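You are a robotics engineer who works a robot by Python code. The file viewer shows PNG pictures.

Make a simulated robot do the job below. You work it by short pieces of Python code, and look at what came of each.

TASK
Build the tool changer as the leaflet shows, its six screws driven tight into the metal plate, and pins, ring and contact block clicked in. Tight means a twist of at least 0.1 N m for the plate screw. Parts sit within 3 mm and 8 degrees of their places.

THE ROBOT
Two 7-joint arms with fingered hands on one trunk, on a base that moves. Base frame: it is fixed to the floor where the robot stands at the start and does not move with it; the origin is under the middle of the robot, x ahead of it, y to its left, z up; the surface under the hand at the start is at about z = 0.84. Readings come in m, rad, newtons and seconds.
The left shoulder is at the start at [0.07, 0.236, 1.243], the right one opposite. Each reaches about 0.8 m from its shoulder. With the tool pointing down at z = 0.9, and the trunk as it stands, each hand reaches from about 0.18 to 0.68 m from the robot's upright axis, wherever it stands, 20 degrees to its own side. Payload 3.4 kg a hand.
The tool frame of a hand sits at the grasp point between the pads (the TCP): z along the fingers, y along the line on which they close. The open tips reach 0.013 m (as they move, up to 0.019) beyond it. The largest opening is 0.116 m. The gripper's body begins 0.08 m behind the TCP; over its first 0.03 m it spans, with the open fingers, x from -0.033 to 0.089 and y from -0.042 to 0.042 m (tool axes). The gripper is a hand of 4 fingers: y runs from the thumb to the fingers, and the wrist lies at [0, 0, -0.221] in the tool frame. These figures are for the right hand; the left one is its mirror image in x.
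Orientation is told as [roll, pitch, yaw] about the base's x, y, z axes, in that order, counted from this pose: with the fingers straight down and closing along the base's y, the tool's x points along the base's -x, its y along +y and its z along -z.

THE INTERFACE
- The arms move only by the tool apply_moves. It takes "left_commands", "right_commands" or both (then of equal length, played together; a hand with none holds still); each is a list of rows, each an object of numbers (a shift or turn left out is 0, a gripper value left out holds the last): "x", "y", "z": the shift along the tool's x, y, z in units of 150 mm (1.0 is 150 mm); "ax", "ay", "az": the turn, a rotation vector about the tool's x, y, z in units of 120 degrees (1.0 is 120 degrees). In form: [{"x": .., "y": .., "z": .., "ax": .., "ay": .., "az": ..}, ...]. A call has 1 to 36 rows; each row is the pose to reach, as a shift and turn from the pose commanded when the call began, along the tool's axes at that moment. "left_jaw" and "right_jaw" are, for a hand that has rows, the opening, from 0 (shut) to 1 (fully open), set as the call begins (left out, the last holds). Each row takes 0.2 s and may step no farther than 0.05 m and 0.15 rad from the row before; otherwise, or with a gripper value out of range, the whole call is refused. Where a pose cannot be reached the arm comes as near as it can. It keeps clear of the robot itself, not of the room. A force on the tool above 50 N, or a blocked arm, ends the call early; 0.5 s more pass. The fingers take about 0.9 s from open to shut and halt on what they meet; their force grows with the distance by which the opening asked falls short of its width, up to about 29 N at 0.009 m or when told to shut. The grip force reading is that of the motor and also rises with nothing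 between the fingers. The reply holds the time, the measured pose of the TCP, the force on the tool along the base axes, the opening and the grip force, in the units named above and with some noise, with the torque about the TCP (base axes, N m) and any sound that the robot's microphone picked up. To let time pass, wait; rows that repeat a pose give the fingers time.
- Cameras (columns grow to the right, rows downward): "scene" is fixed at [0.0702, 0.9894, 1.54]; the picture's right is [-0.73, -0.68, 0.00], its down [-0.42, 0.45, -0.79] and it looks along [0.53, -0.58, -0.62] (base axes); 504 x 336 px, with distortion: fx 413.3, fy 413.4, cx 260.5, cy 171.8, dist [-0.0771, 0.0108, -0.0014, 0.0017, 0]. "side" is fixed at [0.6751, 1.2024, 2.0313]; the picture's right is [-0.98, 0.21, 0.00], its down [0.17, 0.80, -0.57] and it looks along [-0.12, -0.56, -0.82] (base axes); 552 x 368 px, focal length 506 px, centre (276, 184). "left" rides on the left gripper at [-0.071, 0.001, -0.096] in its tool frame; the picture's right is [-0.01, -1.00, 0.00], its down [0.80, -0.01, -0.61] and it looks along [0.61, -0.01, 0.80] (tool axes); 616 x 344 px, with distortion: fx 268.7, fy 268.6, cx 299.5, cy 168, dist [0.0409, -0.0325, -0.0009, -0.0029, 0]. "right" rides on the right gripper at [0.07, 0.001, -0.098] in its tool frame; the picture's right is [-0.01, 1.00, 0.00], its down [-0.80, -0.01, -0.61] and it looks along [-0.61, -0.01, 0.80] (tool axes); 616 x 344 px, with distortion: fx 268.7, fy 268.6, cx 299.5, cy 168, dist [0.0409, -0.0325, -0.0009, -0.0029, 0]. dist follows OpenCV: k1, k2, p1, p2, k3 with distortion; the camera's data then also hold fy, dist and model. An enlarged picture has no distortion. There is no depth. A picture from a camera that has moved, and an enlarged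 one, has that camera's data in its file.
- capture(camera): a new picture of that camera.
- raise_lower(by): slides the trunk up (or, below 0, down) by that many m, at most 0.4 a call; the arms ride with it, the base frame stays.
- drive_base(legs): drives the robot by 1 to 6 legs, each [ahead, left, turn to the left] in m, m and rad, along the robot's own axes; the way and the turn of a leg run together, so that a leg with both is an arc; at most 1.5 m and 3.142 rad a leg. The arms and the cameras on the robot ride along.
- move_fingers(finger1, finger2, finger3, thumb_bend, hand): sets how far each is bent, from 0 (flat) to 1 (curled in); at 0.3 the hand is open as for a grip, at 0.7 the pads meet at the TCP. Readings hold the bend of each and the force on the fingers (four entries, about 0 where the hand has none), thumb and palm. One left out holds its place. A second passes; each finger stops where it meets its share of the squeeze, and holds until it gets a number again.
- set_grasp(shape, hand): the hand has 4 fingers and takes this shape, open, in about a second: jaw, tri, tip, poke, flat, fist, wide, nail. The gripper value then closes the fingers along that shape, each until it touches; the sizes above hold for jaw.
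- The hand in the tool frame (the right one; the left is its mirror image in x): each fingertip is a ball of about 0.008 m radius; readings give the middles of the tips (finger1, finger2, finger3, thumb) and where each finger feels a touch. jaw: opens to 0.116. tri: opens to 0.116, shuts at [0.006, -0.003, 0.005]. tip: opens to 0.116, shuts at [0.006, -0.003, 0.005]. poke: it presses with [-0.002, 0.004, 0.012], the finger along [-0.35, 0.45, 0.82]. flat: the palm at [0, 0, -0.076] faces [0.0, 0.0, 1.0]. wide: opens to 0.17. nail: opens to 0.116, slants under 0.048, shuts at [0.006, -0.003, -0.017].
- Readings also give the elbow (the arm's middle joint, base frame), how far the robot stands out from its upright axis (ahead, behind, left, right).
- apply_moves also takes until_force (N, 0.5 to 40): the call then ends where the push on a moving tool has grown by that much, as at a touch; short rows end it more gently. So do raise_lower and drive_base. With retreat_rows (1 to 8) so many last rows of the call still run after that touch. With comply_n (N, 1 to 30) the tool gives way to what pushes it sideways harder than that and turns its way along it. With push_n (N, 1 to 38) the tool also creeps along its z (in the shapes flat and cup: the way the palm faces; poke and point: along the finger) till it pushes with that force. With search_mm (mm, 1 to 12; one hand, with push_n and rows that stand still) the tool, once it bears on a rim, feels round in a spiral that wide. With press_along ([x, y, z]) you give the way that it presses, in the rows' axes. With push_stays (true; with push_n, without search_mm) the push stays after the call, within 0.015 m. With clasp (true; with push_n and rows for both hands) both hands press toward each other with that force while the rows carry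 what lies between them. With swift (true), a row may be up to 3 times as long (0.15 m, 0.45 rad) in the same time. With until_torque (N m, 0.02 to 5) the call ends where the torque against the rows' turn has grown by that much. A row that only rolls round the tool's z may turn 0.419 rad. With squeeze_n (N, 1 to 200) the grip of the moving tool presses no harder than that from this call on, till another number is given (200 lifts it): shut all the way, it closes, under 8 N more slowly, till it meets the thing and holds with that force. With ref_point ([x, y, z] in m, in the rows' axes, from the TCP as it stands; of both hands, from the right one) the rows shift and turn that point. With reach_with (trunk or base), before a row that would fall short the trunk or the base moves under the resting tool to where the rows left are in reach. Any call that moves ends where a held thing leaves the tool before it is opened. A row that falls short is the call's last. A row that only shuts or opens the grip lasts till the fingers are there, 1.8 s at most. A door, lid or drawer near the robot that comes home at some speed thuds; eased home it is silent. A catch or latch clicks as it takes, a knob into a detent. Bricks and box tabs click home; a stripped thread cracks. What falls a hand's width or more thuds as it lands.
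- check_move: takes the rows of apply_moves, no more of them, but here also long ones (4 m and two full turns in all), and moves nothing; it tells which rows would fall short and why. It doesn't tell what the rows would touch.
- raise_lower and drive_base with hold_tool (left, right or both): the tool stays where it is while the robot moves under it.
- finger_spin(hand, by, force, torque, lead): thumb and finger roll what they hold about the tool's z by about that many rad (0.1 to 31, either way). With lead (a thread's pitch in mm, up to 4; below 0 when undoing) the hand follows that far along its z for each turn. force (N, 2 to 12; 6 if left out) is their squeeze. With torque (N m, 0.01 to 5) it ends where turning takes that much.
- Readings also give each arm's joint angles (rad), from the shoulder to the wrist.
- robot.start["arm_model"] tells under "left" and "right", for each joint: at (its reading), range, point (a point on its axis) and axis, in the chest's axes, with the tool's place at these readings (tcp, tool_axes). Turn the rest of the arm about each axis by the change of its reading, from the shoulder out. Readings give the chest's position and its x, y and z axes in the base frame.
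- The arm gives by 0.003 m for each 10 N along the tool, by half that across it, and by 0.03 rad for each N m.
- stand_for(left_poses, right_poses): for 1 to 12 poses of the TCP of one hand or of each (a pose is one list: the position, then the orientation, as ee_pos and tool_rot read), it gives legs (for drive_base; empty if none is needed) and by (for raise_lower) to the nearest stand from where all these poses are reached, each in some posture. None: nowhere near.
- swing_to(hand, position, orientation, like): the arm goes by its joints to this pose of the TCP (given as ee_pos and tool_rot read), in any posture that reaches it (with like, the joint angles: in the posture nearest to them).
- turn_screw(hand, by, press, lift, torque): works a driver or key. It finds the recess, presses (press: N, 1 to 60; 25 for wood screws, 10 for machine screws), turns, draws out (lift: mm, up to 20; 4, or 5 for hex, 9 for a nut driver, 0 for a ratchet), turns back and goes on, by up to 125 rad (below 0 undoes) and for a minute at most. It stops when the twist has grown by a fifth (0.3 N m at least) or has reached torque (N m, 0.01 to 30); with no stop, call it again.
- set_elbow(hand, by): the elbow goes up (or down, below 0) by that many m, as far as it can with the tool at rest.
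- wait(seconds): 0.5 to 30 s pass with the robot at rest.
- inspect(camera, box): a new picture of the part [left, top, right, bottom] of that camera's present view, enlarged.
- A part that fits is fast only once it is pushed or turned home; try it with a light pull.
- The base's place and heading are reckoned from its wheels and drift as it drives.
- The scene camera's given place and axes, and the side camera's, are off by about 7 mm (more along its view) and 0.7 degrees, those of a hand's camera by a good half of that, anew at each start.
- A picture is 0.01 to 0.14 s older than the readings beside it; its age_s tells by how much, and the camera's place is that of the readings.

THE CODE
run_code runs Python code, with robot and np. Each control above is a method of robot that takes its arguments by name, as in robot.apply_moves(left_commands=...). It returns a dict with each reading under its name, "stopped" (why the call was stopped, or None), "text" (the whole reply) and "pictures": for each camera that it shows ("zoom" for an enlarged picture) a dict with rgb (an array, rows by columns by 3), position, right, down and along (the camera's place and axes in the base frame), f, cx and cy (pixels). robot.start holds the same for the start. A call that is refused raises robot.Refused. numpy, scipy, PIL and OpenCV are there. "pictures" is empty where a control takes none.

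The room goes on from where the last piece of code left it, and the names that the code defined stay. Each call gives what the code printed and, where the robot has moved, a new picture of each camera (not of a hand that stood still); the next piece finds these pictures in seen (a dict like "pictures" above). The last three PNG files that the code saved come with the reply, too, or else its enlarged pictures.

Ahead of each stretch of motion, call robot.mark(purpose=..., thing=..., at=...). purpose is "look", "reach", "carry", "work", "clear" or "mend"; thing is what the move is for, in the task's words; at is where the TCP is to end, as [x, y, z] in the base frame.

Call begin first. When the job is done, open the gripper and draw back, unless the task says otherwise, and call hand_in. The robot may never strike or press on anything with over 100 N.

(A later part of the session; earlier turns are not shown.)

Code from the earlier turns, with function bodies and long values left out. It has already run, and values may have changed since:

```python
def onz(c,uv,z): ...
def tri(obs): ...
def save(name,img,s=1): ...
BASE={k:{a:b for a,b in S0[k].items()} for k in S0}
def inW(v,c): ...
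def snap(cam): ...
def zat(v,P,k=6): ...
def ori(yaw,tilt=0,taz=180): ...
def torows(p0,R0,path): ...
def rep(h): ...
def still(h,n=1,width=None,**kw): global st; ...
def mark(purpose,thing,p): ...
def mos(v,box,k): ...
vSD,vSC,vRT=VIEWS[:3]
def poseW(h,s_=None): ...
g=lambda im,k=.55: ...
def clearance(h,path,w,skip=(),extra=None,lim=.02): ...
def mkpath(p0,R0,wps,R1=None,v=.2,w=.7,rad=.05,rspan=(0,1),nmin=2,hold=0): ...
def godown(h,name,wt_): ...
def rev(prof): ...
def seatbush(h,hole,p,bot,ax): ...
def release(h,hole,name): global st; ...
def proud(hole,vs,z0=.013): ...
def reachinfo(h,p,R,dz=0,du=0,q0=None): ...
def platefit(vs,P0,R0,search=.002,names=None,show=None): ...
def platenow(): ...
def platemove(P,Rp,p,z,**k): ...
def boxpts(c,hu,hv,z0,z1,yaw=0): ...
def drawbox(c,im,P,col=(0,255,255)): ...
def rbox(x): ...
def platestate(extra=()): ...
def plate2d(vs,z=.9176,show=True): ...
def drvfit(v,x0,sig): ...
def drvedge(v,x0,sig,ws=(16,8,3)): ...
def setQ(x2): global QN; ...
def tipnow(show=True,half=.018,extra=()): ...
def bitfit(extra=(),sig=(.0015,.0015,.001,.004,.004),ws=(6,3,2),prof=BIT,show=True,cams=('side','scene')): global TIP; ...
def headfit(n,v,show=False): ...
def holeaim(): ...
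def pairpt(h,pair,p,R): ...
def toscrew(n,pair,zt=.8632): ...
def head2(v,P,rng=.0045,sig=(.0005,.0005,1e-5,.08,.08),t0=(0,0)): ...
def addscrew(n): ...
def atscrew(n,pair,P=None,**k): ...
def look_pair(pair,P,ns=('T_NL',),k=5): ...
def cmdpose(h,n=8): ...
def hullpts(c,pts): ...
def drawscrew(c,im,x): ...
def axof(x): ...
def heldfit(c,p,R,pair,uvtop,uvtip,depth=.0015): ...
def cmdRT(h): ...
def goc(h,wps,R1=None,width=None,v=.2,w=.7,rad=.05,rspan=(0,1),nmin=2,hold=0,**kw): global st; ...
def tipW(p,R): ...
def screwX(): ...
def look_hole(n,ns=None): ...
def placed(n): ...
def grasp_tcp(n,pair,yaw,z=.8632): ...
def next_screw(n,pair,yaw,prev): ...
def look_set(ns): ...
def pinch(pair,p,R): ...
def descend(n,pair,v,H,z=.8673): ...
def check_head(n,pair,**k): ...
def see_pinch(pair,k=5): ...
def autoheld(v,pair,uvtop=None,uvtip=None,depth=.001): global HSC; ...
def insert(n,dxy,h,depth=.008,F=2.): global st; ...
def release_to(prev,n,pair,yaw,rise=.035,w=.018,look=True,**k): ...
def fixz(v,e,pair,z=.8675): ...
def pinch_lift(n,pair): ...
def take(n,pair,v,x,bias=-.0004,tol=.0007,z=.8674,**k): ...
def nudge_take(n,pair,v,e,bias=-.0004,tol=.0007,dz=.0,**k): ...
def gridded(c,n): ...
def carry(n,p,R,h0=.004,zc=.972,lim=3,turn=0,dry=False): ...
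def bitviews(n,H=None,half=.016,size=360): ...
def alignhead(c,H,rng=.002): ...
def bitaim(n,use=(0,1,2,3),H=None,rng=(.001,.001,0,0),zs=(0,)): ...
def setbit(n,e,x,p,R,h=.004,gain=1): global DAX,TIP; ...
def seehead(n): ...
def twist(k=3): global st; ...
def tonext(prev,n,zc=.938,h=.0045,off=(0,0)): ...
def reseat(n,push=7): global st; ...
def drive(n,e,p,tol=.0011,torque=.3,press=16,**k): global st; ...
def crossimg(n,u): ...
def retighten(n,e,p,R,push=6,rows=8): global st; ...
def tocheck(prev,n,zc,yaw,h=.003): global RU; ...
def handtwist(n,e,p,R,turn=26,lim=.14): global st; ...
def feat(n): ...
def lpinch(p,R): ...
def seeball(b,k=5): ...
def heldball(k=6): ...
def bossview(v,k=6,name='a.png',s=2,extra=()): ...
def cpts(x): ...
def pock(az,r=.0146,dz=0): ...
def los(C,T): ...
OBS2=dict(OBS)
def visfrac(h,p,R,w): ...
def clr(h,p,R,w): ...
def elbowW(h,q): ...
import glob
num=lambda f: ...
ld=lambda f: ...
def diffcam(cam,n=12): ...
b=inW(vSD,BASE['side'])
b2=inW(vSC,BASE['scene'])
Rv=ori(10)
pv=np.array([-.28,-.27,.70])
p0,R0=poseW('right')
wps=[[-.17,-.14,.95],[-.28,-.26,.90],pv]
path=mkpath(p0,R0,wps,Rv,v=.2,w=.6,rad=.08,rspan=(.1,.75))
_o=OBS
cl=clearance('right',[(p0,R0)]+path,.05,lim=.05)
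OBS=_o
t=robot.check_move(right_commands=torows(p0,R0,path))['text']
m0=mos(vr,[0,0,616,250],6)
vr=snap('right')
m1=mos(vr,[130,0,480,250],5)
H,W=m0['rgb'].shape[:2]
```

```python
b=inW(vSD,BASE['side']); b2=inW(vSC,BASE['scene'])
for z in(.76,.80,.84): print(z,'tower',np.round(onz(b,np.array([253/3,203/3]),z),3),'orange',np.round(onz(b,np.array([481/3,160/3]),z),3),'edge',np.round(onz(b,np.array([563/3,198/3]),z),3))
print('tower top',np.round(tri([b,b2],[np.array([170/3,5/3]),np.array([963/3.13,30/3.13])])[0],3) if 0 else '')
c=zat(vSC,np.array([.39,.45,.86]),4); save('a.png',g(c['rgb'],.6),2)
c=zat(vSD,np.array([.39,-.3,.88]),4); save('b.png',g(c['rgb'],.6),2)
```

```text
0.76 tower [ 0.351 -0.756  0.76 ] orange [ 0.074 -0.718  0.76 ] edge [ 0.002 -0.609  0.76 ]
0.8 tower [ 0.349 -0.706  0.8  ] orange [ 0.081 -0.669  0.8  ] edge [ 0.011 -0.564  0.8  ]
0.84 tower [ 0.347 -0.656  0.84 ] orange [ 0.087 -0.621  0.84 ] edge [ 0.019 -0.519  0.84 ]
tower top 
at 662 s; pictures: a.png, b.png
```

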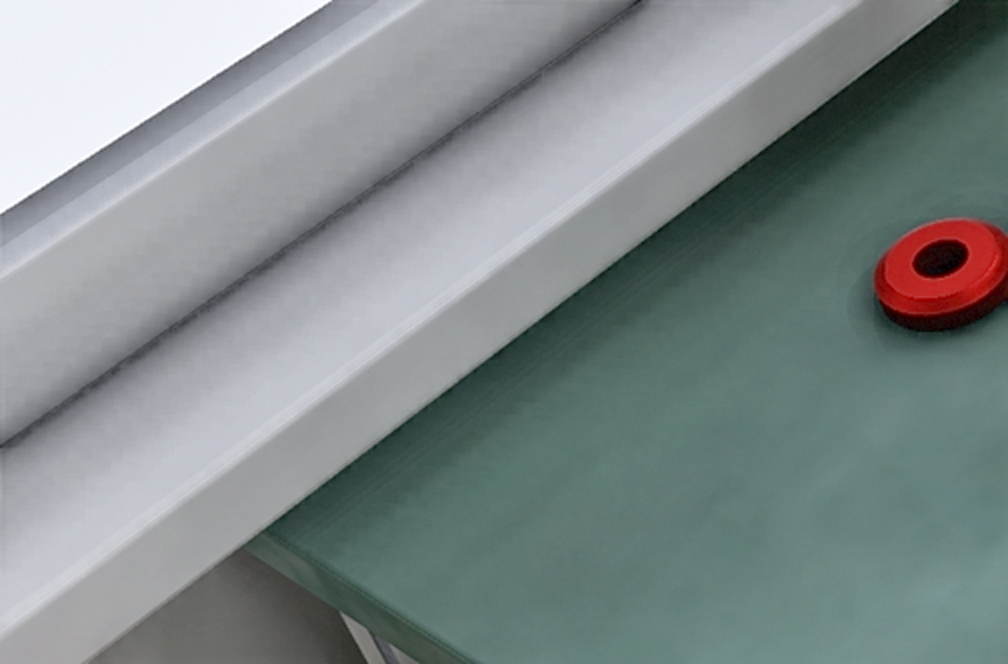

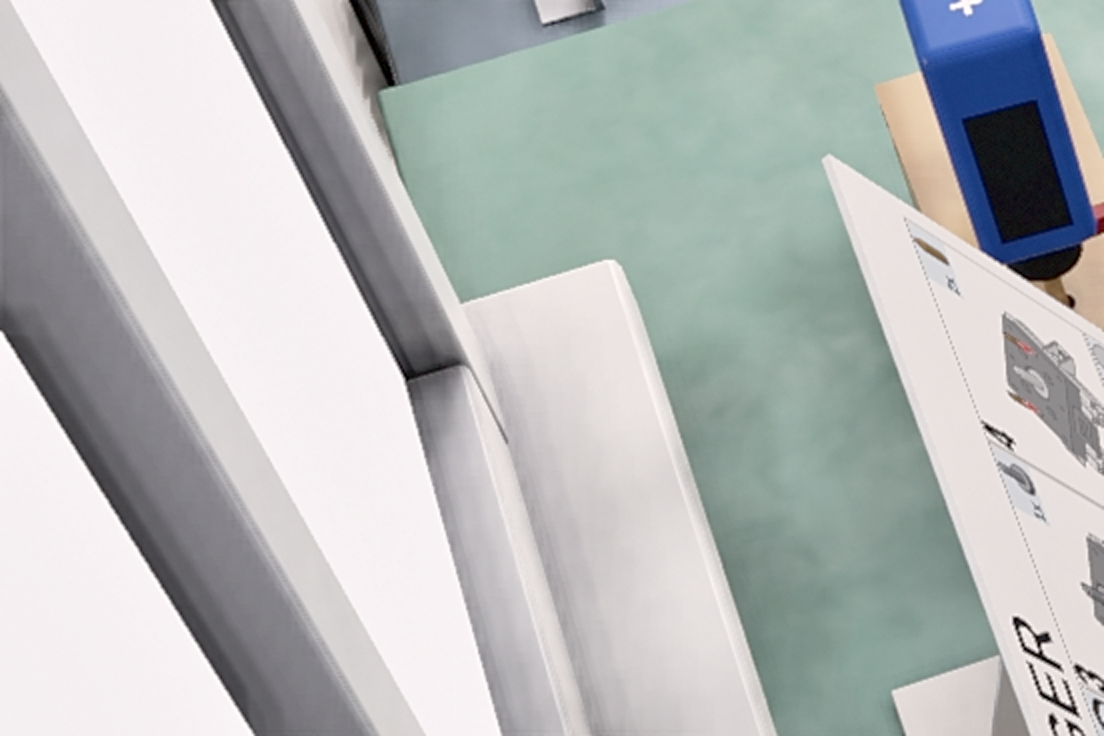

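```python
p0,R0=poseW('right'); Rv=ori(-72,22,108); pv=np.array([-.12,-.52,1.02]); wps=[[-.29,-.33,.95],pv]
path=mkpath(p0,R0,wps,Rv,v=.22,w=.7,rad=.08,rspan=(.1,1)); 
_o=OBS; OBS=OBS2; cl=clearance('right',[(p0,R0)]+path,.116,lim=.06); OBS=_o
t=robot.check_move(right_commands=torows(p0,R0,path))['text']; print(len(path),t)
if t.startswith('every') and min([x[0] for x in cl.values()]+[99])>10:
    mark('mend','steel ball 1',pv)
    st=robot.apply_moves(right_commands=torows(p0,R0,path)); rep('right')
    vr=snap('right'); m=mos(vr,[0,0,616,310],3); save('a.png',g(m['rgb'][::-1,::-1].copy(),.7))
    m=mos(vr,[160,100,440,305],6); save('b.png',g(m['rgb'][::-1,::-1].copy(),.7))
```

```text
clearance {'table': (49.8, 0.0, -125)}
15 every row is in reach
right fingertips at the last pose, as now bent (base frame): [[0.61, -0.146, 1.011], [0.628, -0.177, 1.025], [0.514, -0.243, 1.025], [0.496, -0.213, 1.01]]
right t 665.7 W [-121.4 -519.4 1019.7] rpy [  0.41 -21.84 -72.22] F [-0.5  0.  -0.1] T [ 0.   -0.   -0.01] w 0.1158 ff [0.1, 0.1, 0.1, 0.0, 0.0, 0.1] stop None
   tips [[18.7, 65.7, 4.7], [-18.9, 65.8, 4.2], [-18.9, -66.1, 4.1], [18.9, -66.1, 4.5]] q [-0.592, 2.251, -0.735, 2.019, 0.506, -0.316, 1.197] elbow [-0.2  -0.4   1.52] chest z 1.4053
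   > right joints allow a turn about the tool's z of: [2.618, -5.411]
   > stops so far: 1, the hardest at 62 N
at 666 s; pictures: scene, right, side, a.png, b.png
```

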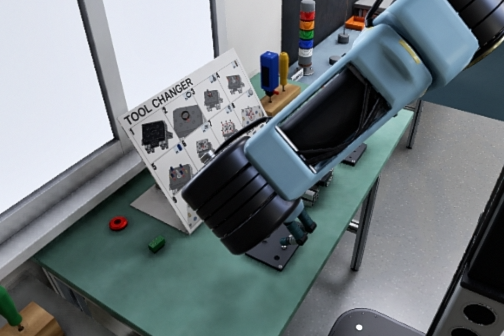

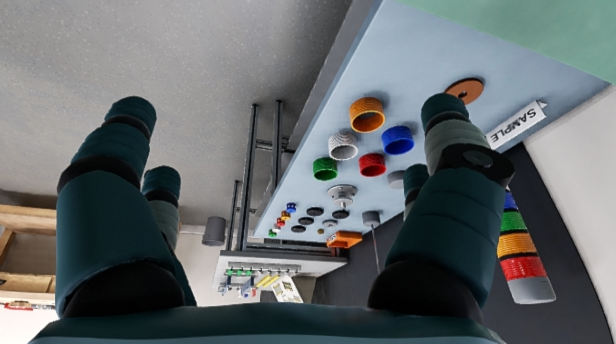

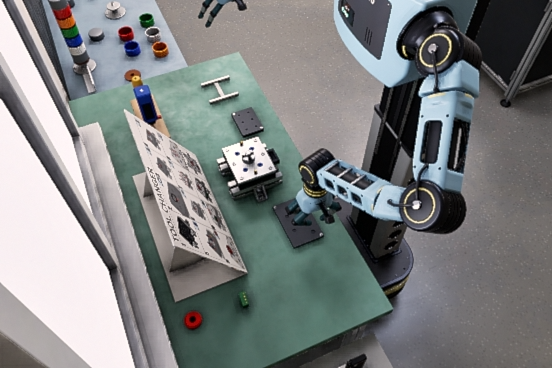

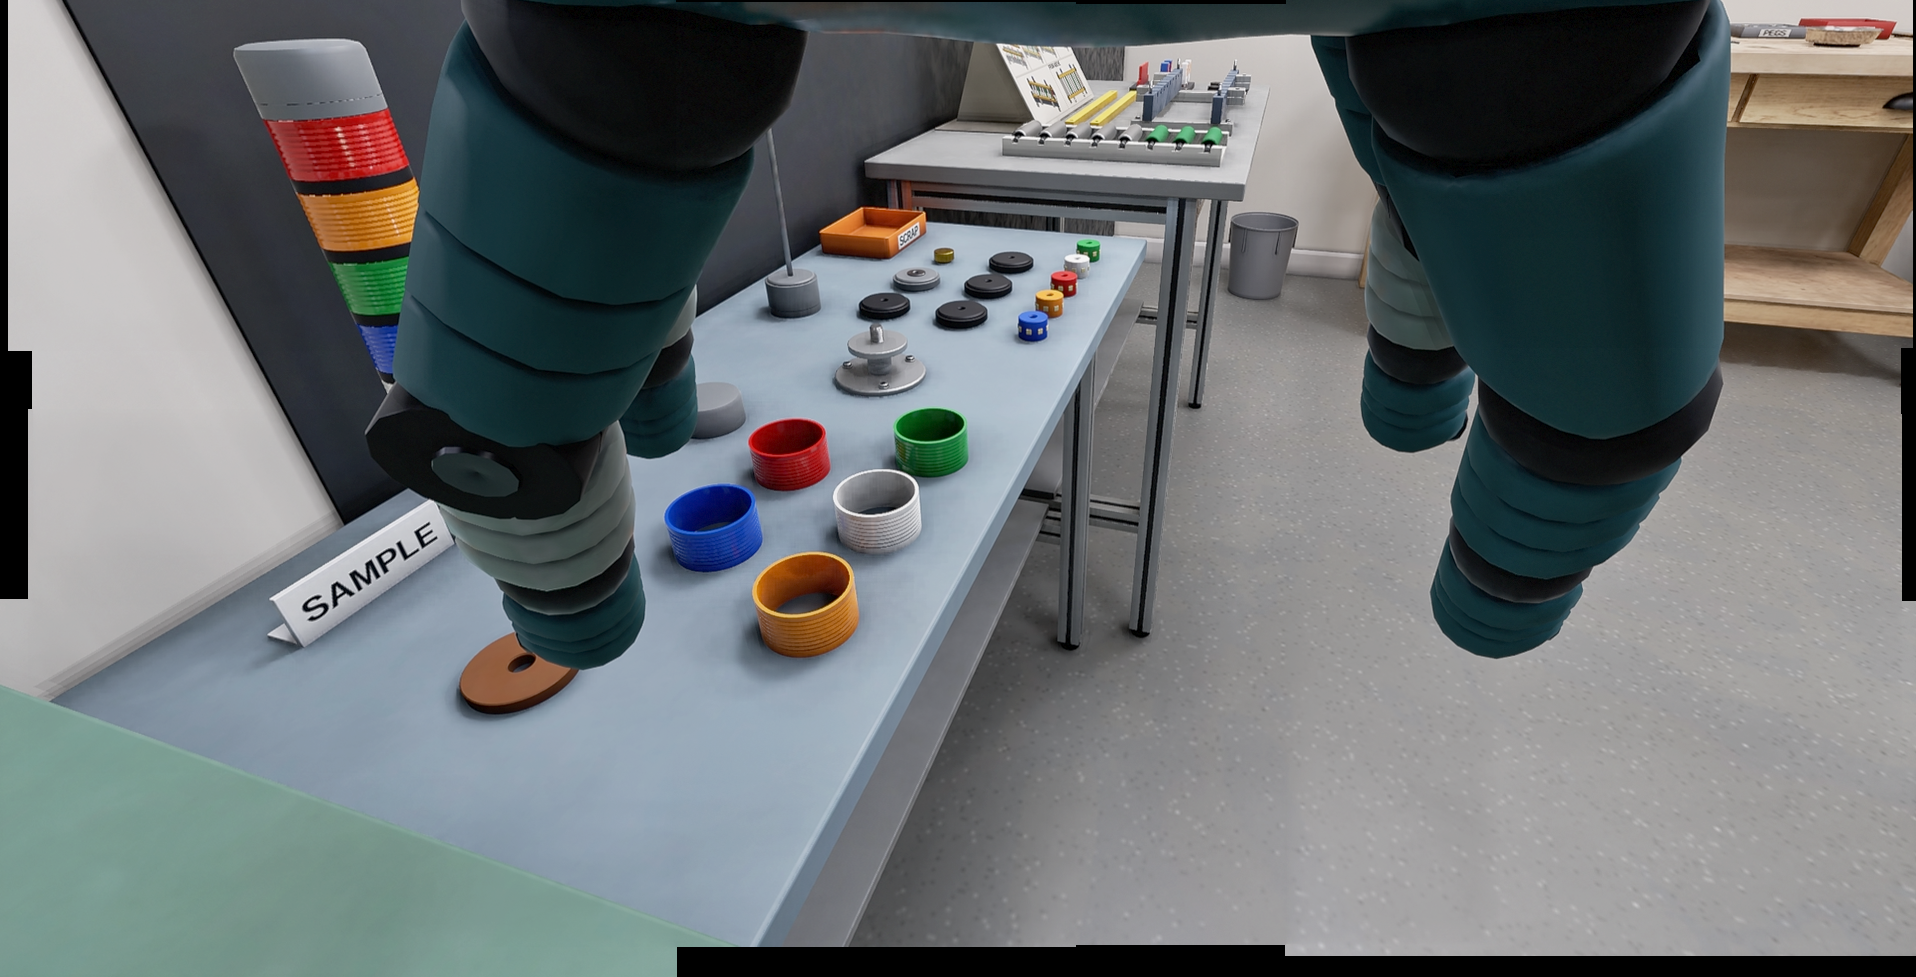

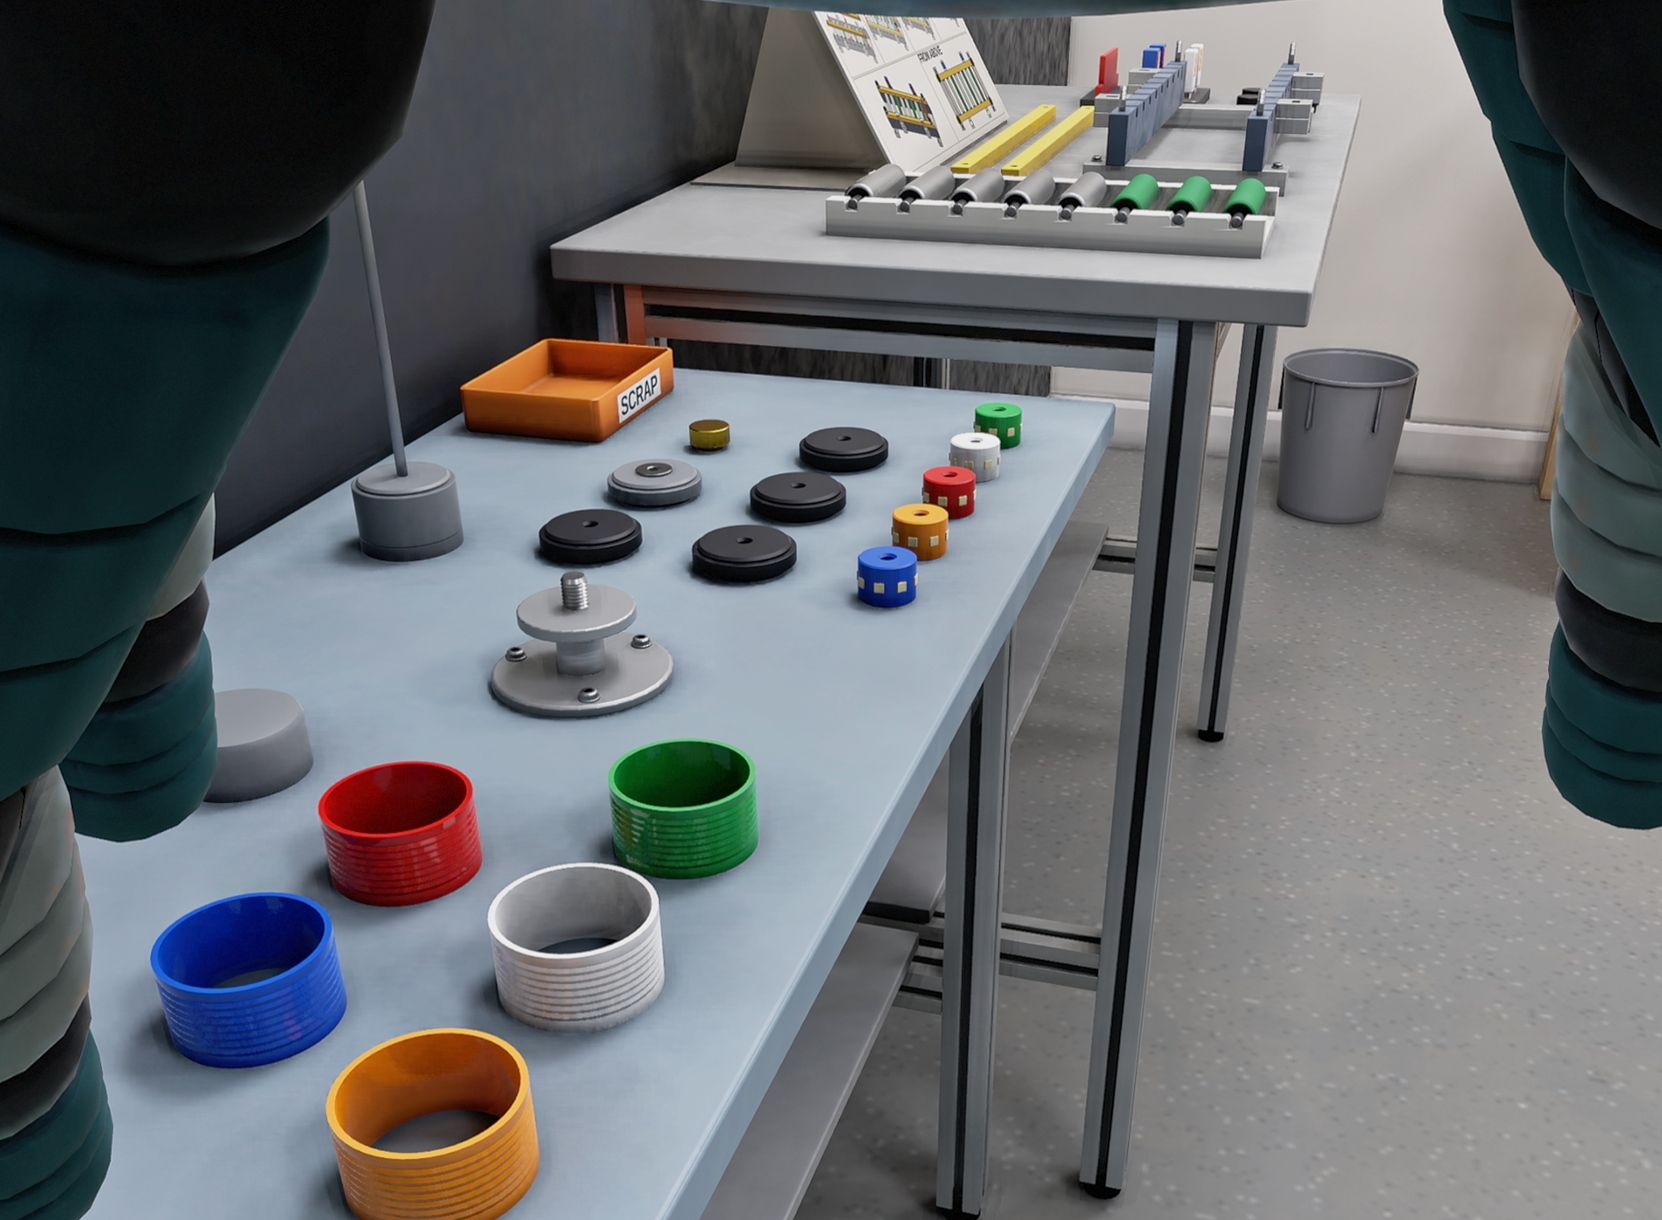

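```python
m=mos(vr,[130,0,340,250],6); save('a.png',g(m['rgb'][::-1,::-1].copy(),.8))
m=mos(vr,[0,0,150,250],6); save('b.png',g(m['rgb'][::-1,::-1].copy(),.8))
m=mos(vSD,[400,0,552,260],6); save('c.png',g(m['rgb'],.7))
```

```text
at 666 s; pictures: a.png, b.png, c.png
```

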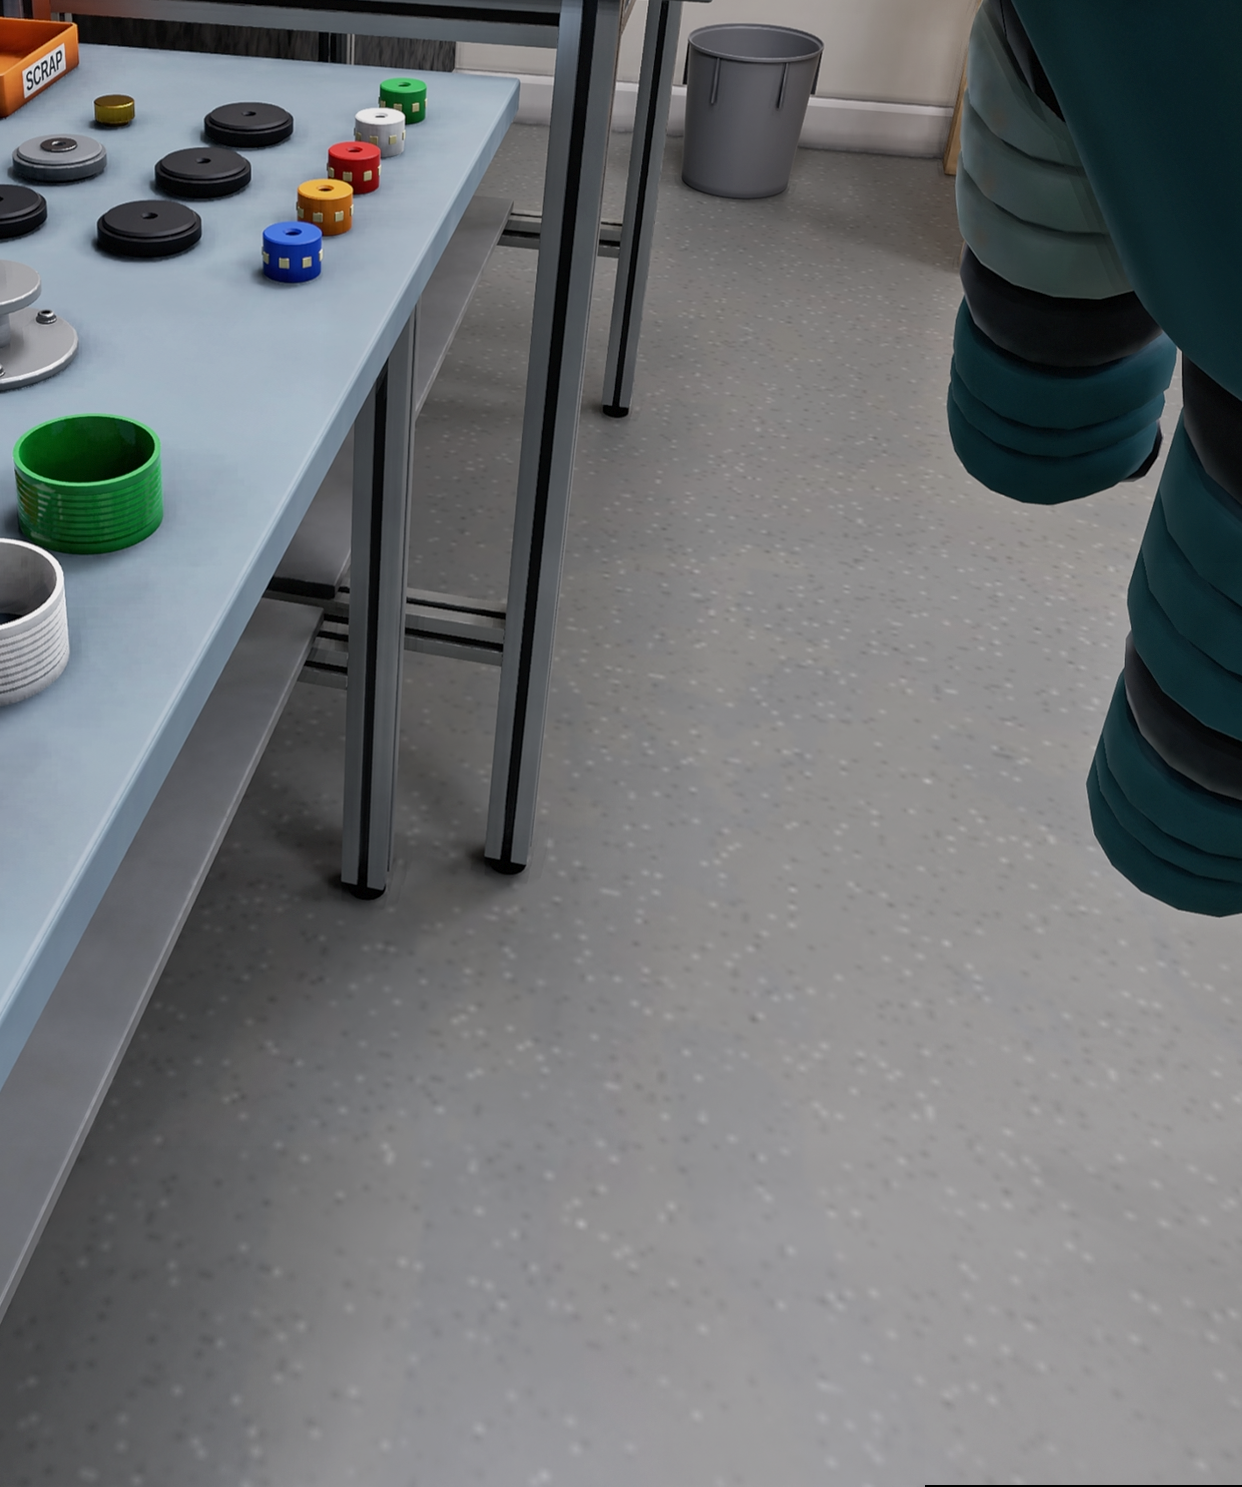

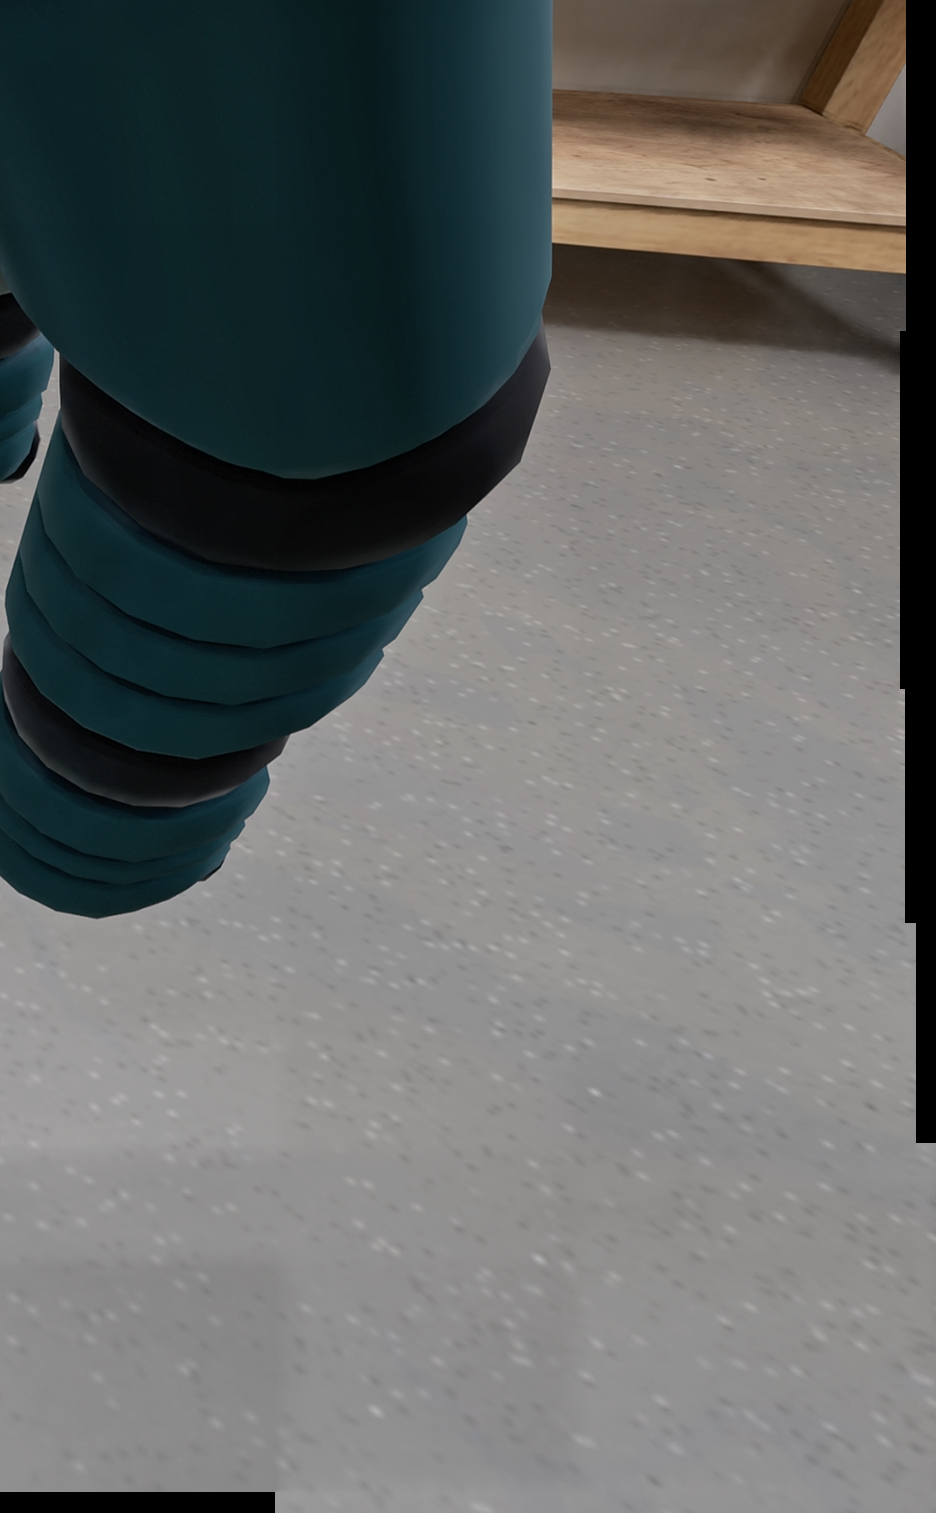

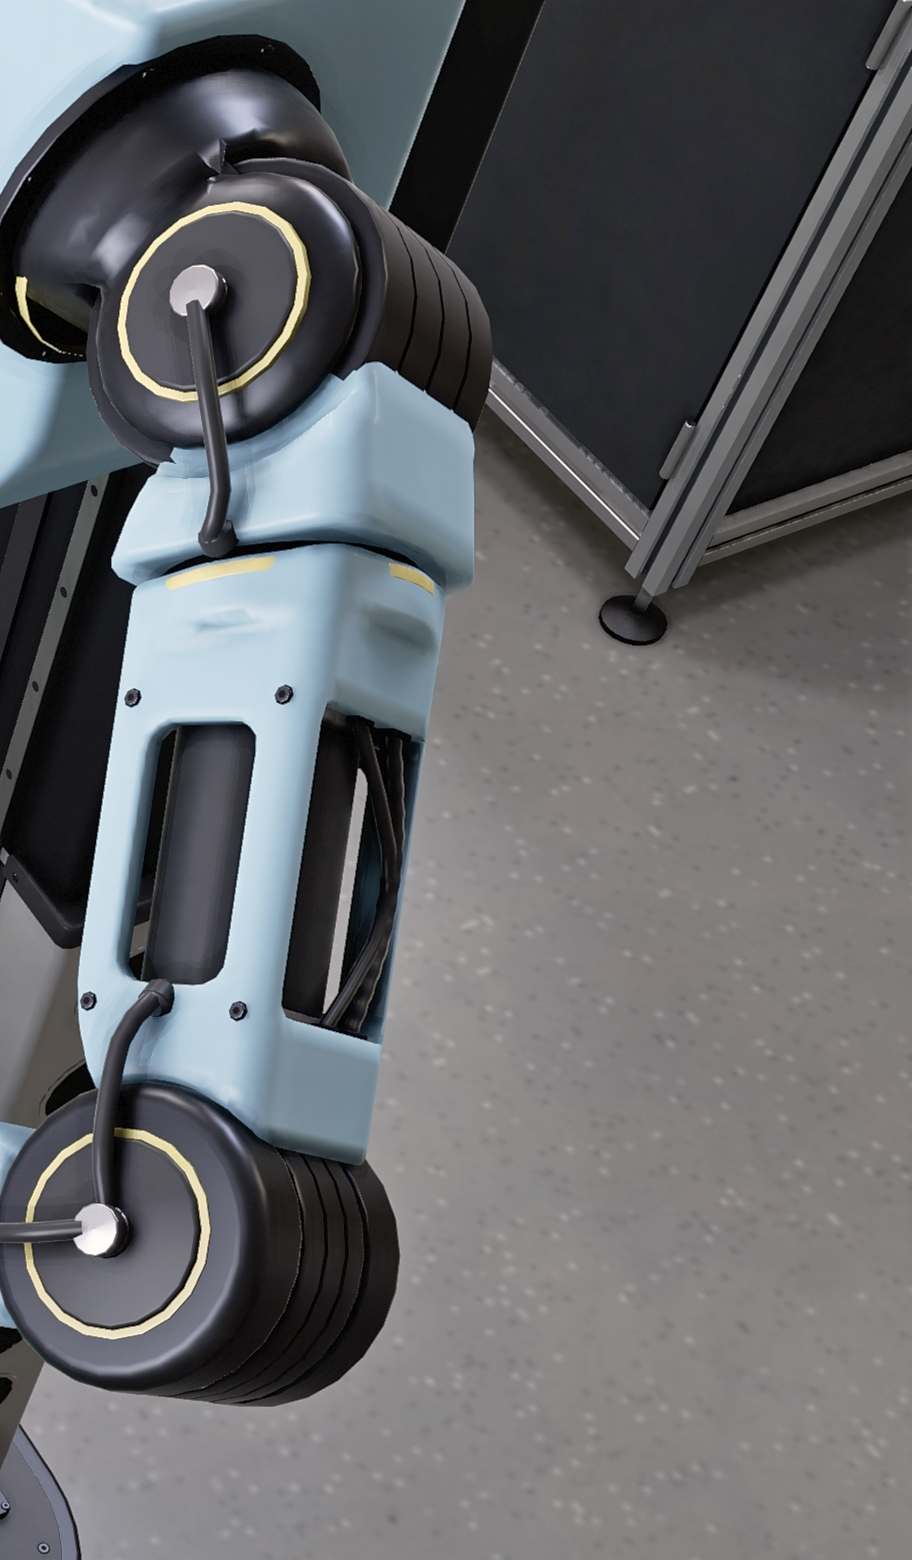

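```python
p0,R0=poseW('right'); Rv=ori(5,15,185); pv=np.array([.045,-.165,.975]); wps=[[-.03,-.33,1.02],pv]
path=mkpath(p0,R0,wps,Rv,v=.22,w=.7,rad=.1,rspan=(0,.9)); 
_o=OBS; OBS=OBS2; cl=clearance('right',[(p0,R0)]+path,.116,lim=.06); OBS=_o
t=robot.check_move(right_commands=torows(p0,R0,path))['text']; print(len(path),t)
if t.startswith('every') and min([x[0] for x in cl.values()]+[99])>10:
    mark('mend','steel ball 1',pv)
    st=robot.apply_moves(right_commands=torows(p0,R0,path)); rep('right')
    vr=snap('right'); m=mos(vr,[0,0,616,310],3); save('a.png',g(m['rgb'][::-1,::-1].copy(),.6))
    m=mos(vr,[180,100,420,305],6); save('b.png',g(m['rgb'][::-1,::-1].copy(),.5))
```

```text
clearance {'fixture': (51.6, 1.0, 4), 'pinR': (50.2, 1.0, 4), 'plate': (51.6, 1.0, 4), 'pFR': (54.4, 1.0, 4)}
13 every row is in reach
right fingertips at the last pose, as now bent (base frame): [[0.612, 0.246, 0.965], [0.647, 0.257, 0.976], [0.686, 0.131, 0.976], [0.651, 0.12, 0.966]]
right t 669.5 W [  45.6 -163.7  975.1] rpy [ -0.31 -14.71   5.27] F [ 0.2 -0.7 -0.1] T [-0.01 -0.03 -0.  ] w 0.1158 ff [0.0, 0.0, 0.0, 0.0, 0.0, 0.0] stop None
   tips [[18.7, 65.7, 4.7], [-18.9, 65.8, 4.2], [-18.9, -66.1, 4.1], [18.9, -66.1, 4.5]] q [0.188, 0.798, -0.681, 1.981, 0.56, -1.372, -0.899] elbow [-0.25 -0.36  1.21] chest z 1.4077
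   > right joints allow a turn about the tool's z of: [3.316, -2.443]
   > stops so far: 1, the hardest at 62 N
at 670 s; pictures: scene, right, side, a.png, b.png
```

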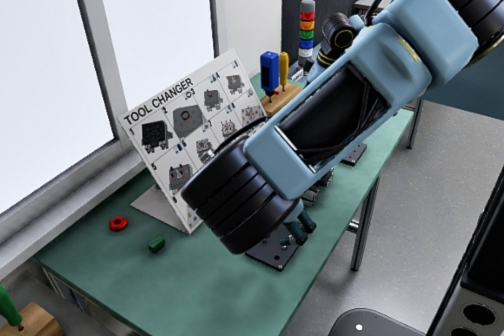

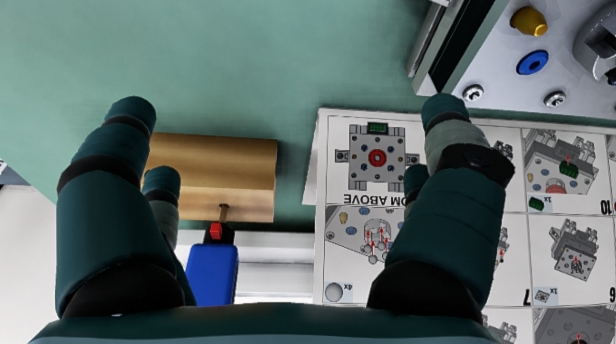

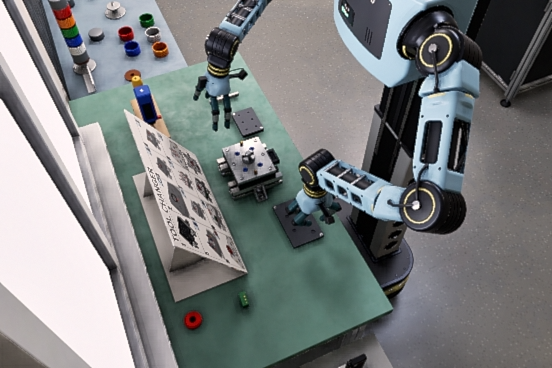

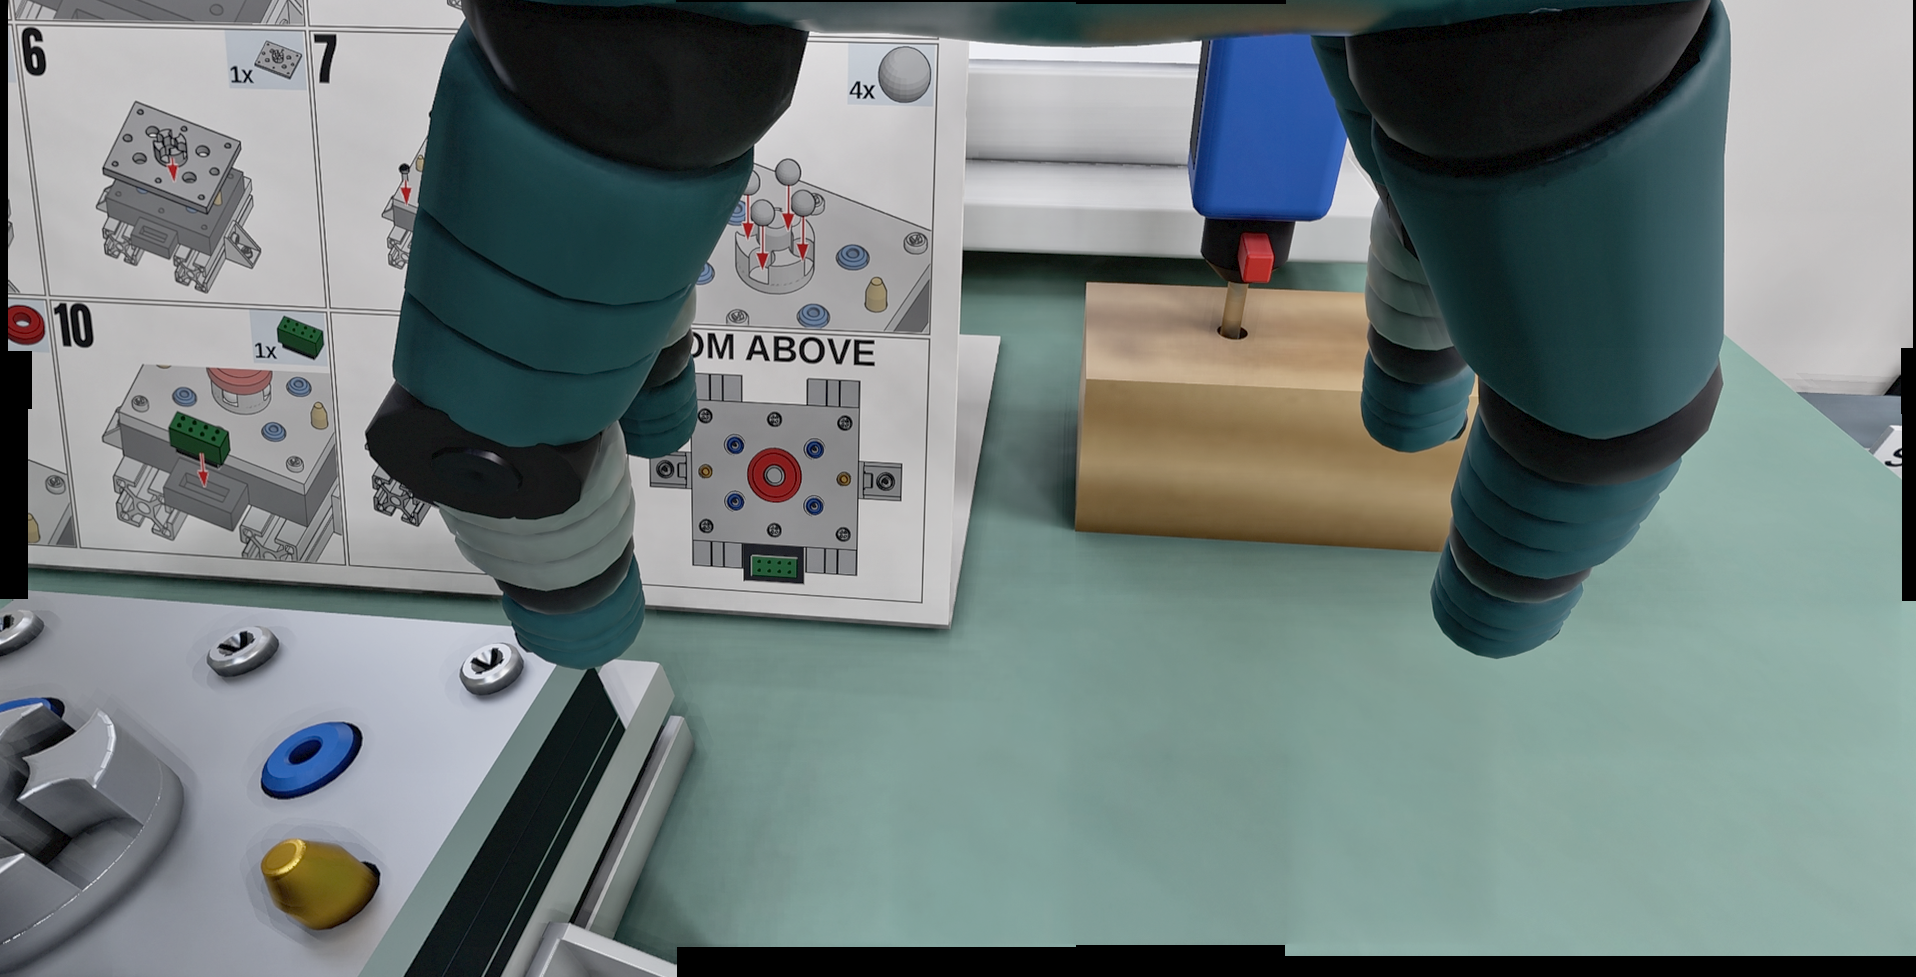

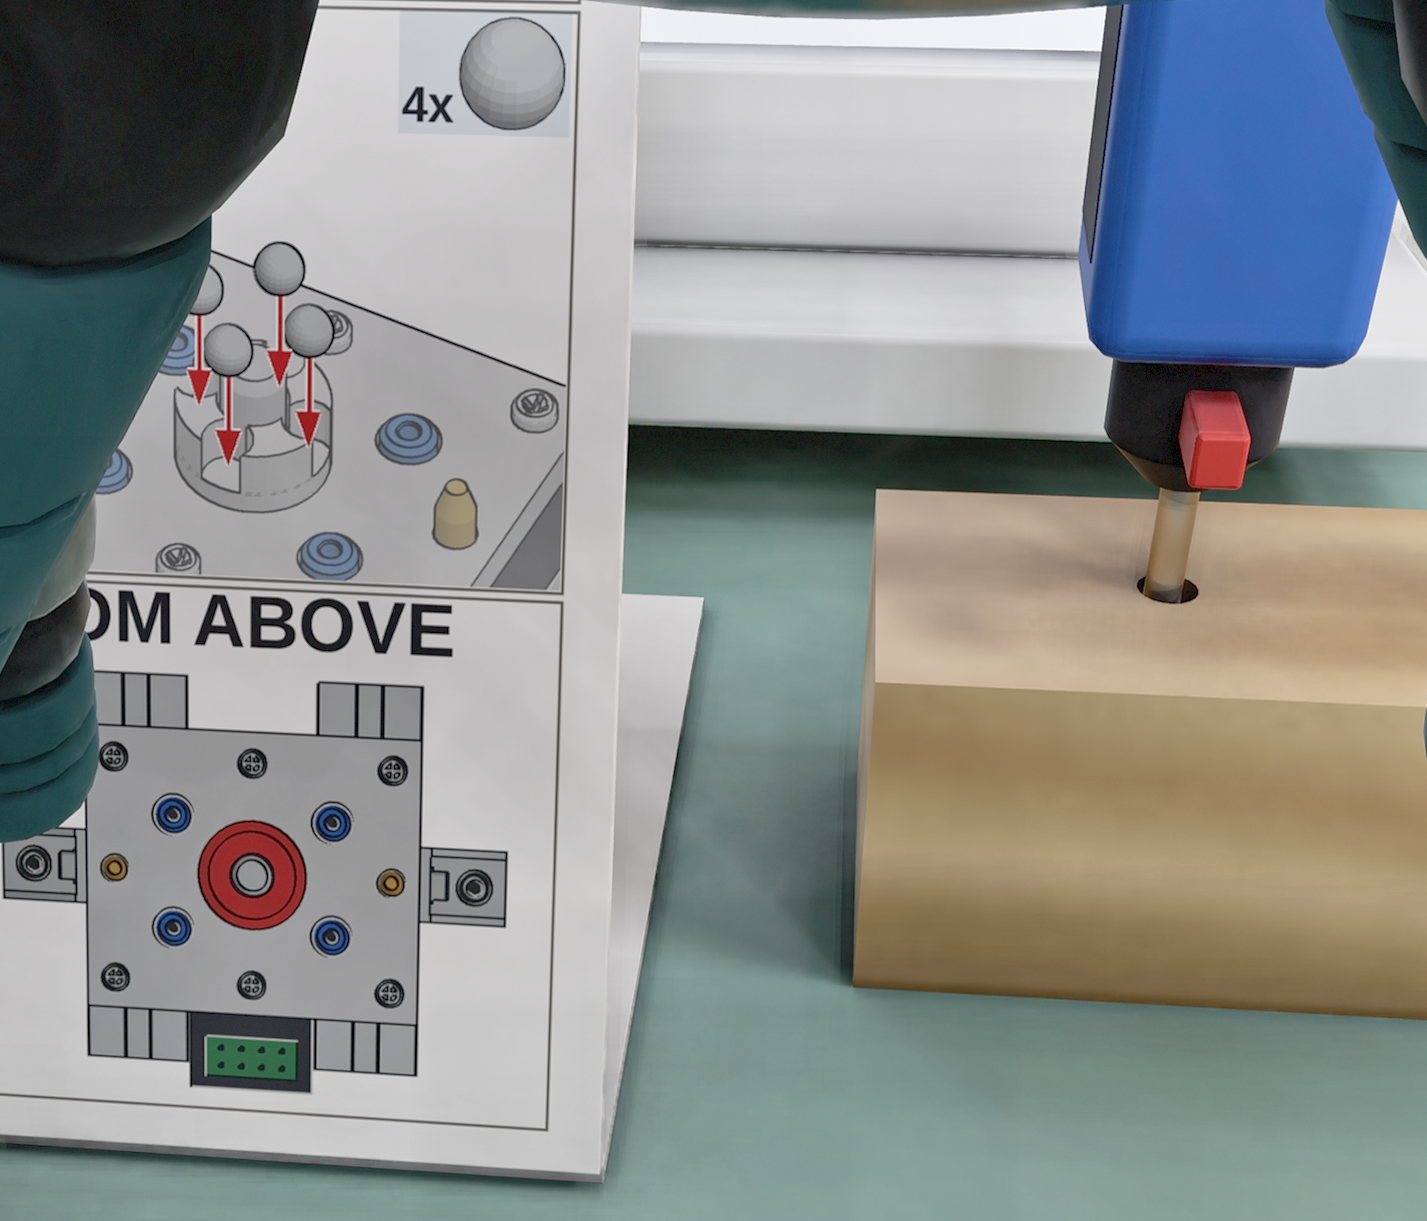

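```python
fz=sorted(glob.glob('pics/*_zoom.png'),key=num); L=[f for f in fz if 4422<num(f)<4440]; print(L)
im=np.mean([ld(f) for f in L[1:5]],0); a=np.clip(255*(im/255)**.45*1.3,0,255).astype(np.uint8); save('a.png',a[::-1,::-1].copy(),2)
im=ld(L[0]); a=np.clip(255*(im/255)**.45*1.3,0,255).astype(np.uint8); save('b.png',a[::-1,::-1].copy(),2)
```

```text
['pics/4423_zoom.png', 'pics/4424_zoom.png', 'pics/4425_zoom.png', 'pics/4426_zoom.png', 'pics/4427_zoom.png', 'pics/4428_zoom.png', 'pics/4429_zoom.png', 'pics/4430_zoom.png', 'pics/4431_zoom.png', 'pics/4432_zoom.png', 'pics/4433_zoom.png', 'pics/4434_zoom.png', 'pics/4435_zoom.png', 'pics/4436_zoom.png', 'pics/4437_zoom.png', 'pics/4438_zoom.png', 'pics/4439_zoom.png']
at 670 s; pictures: a.png, b.png
```

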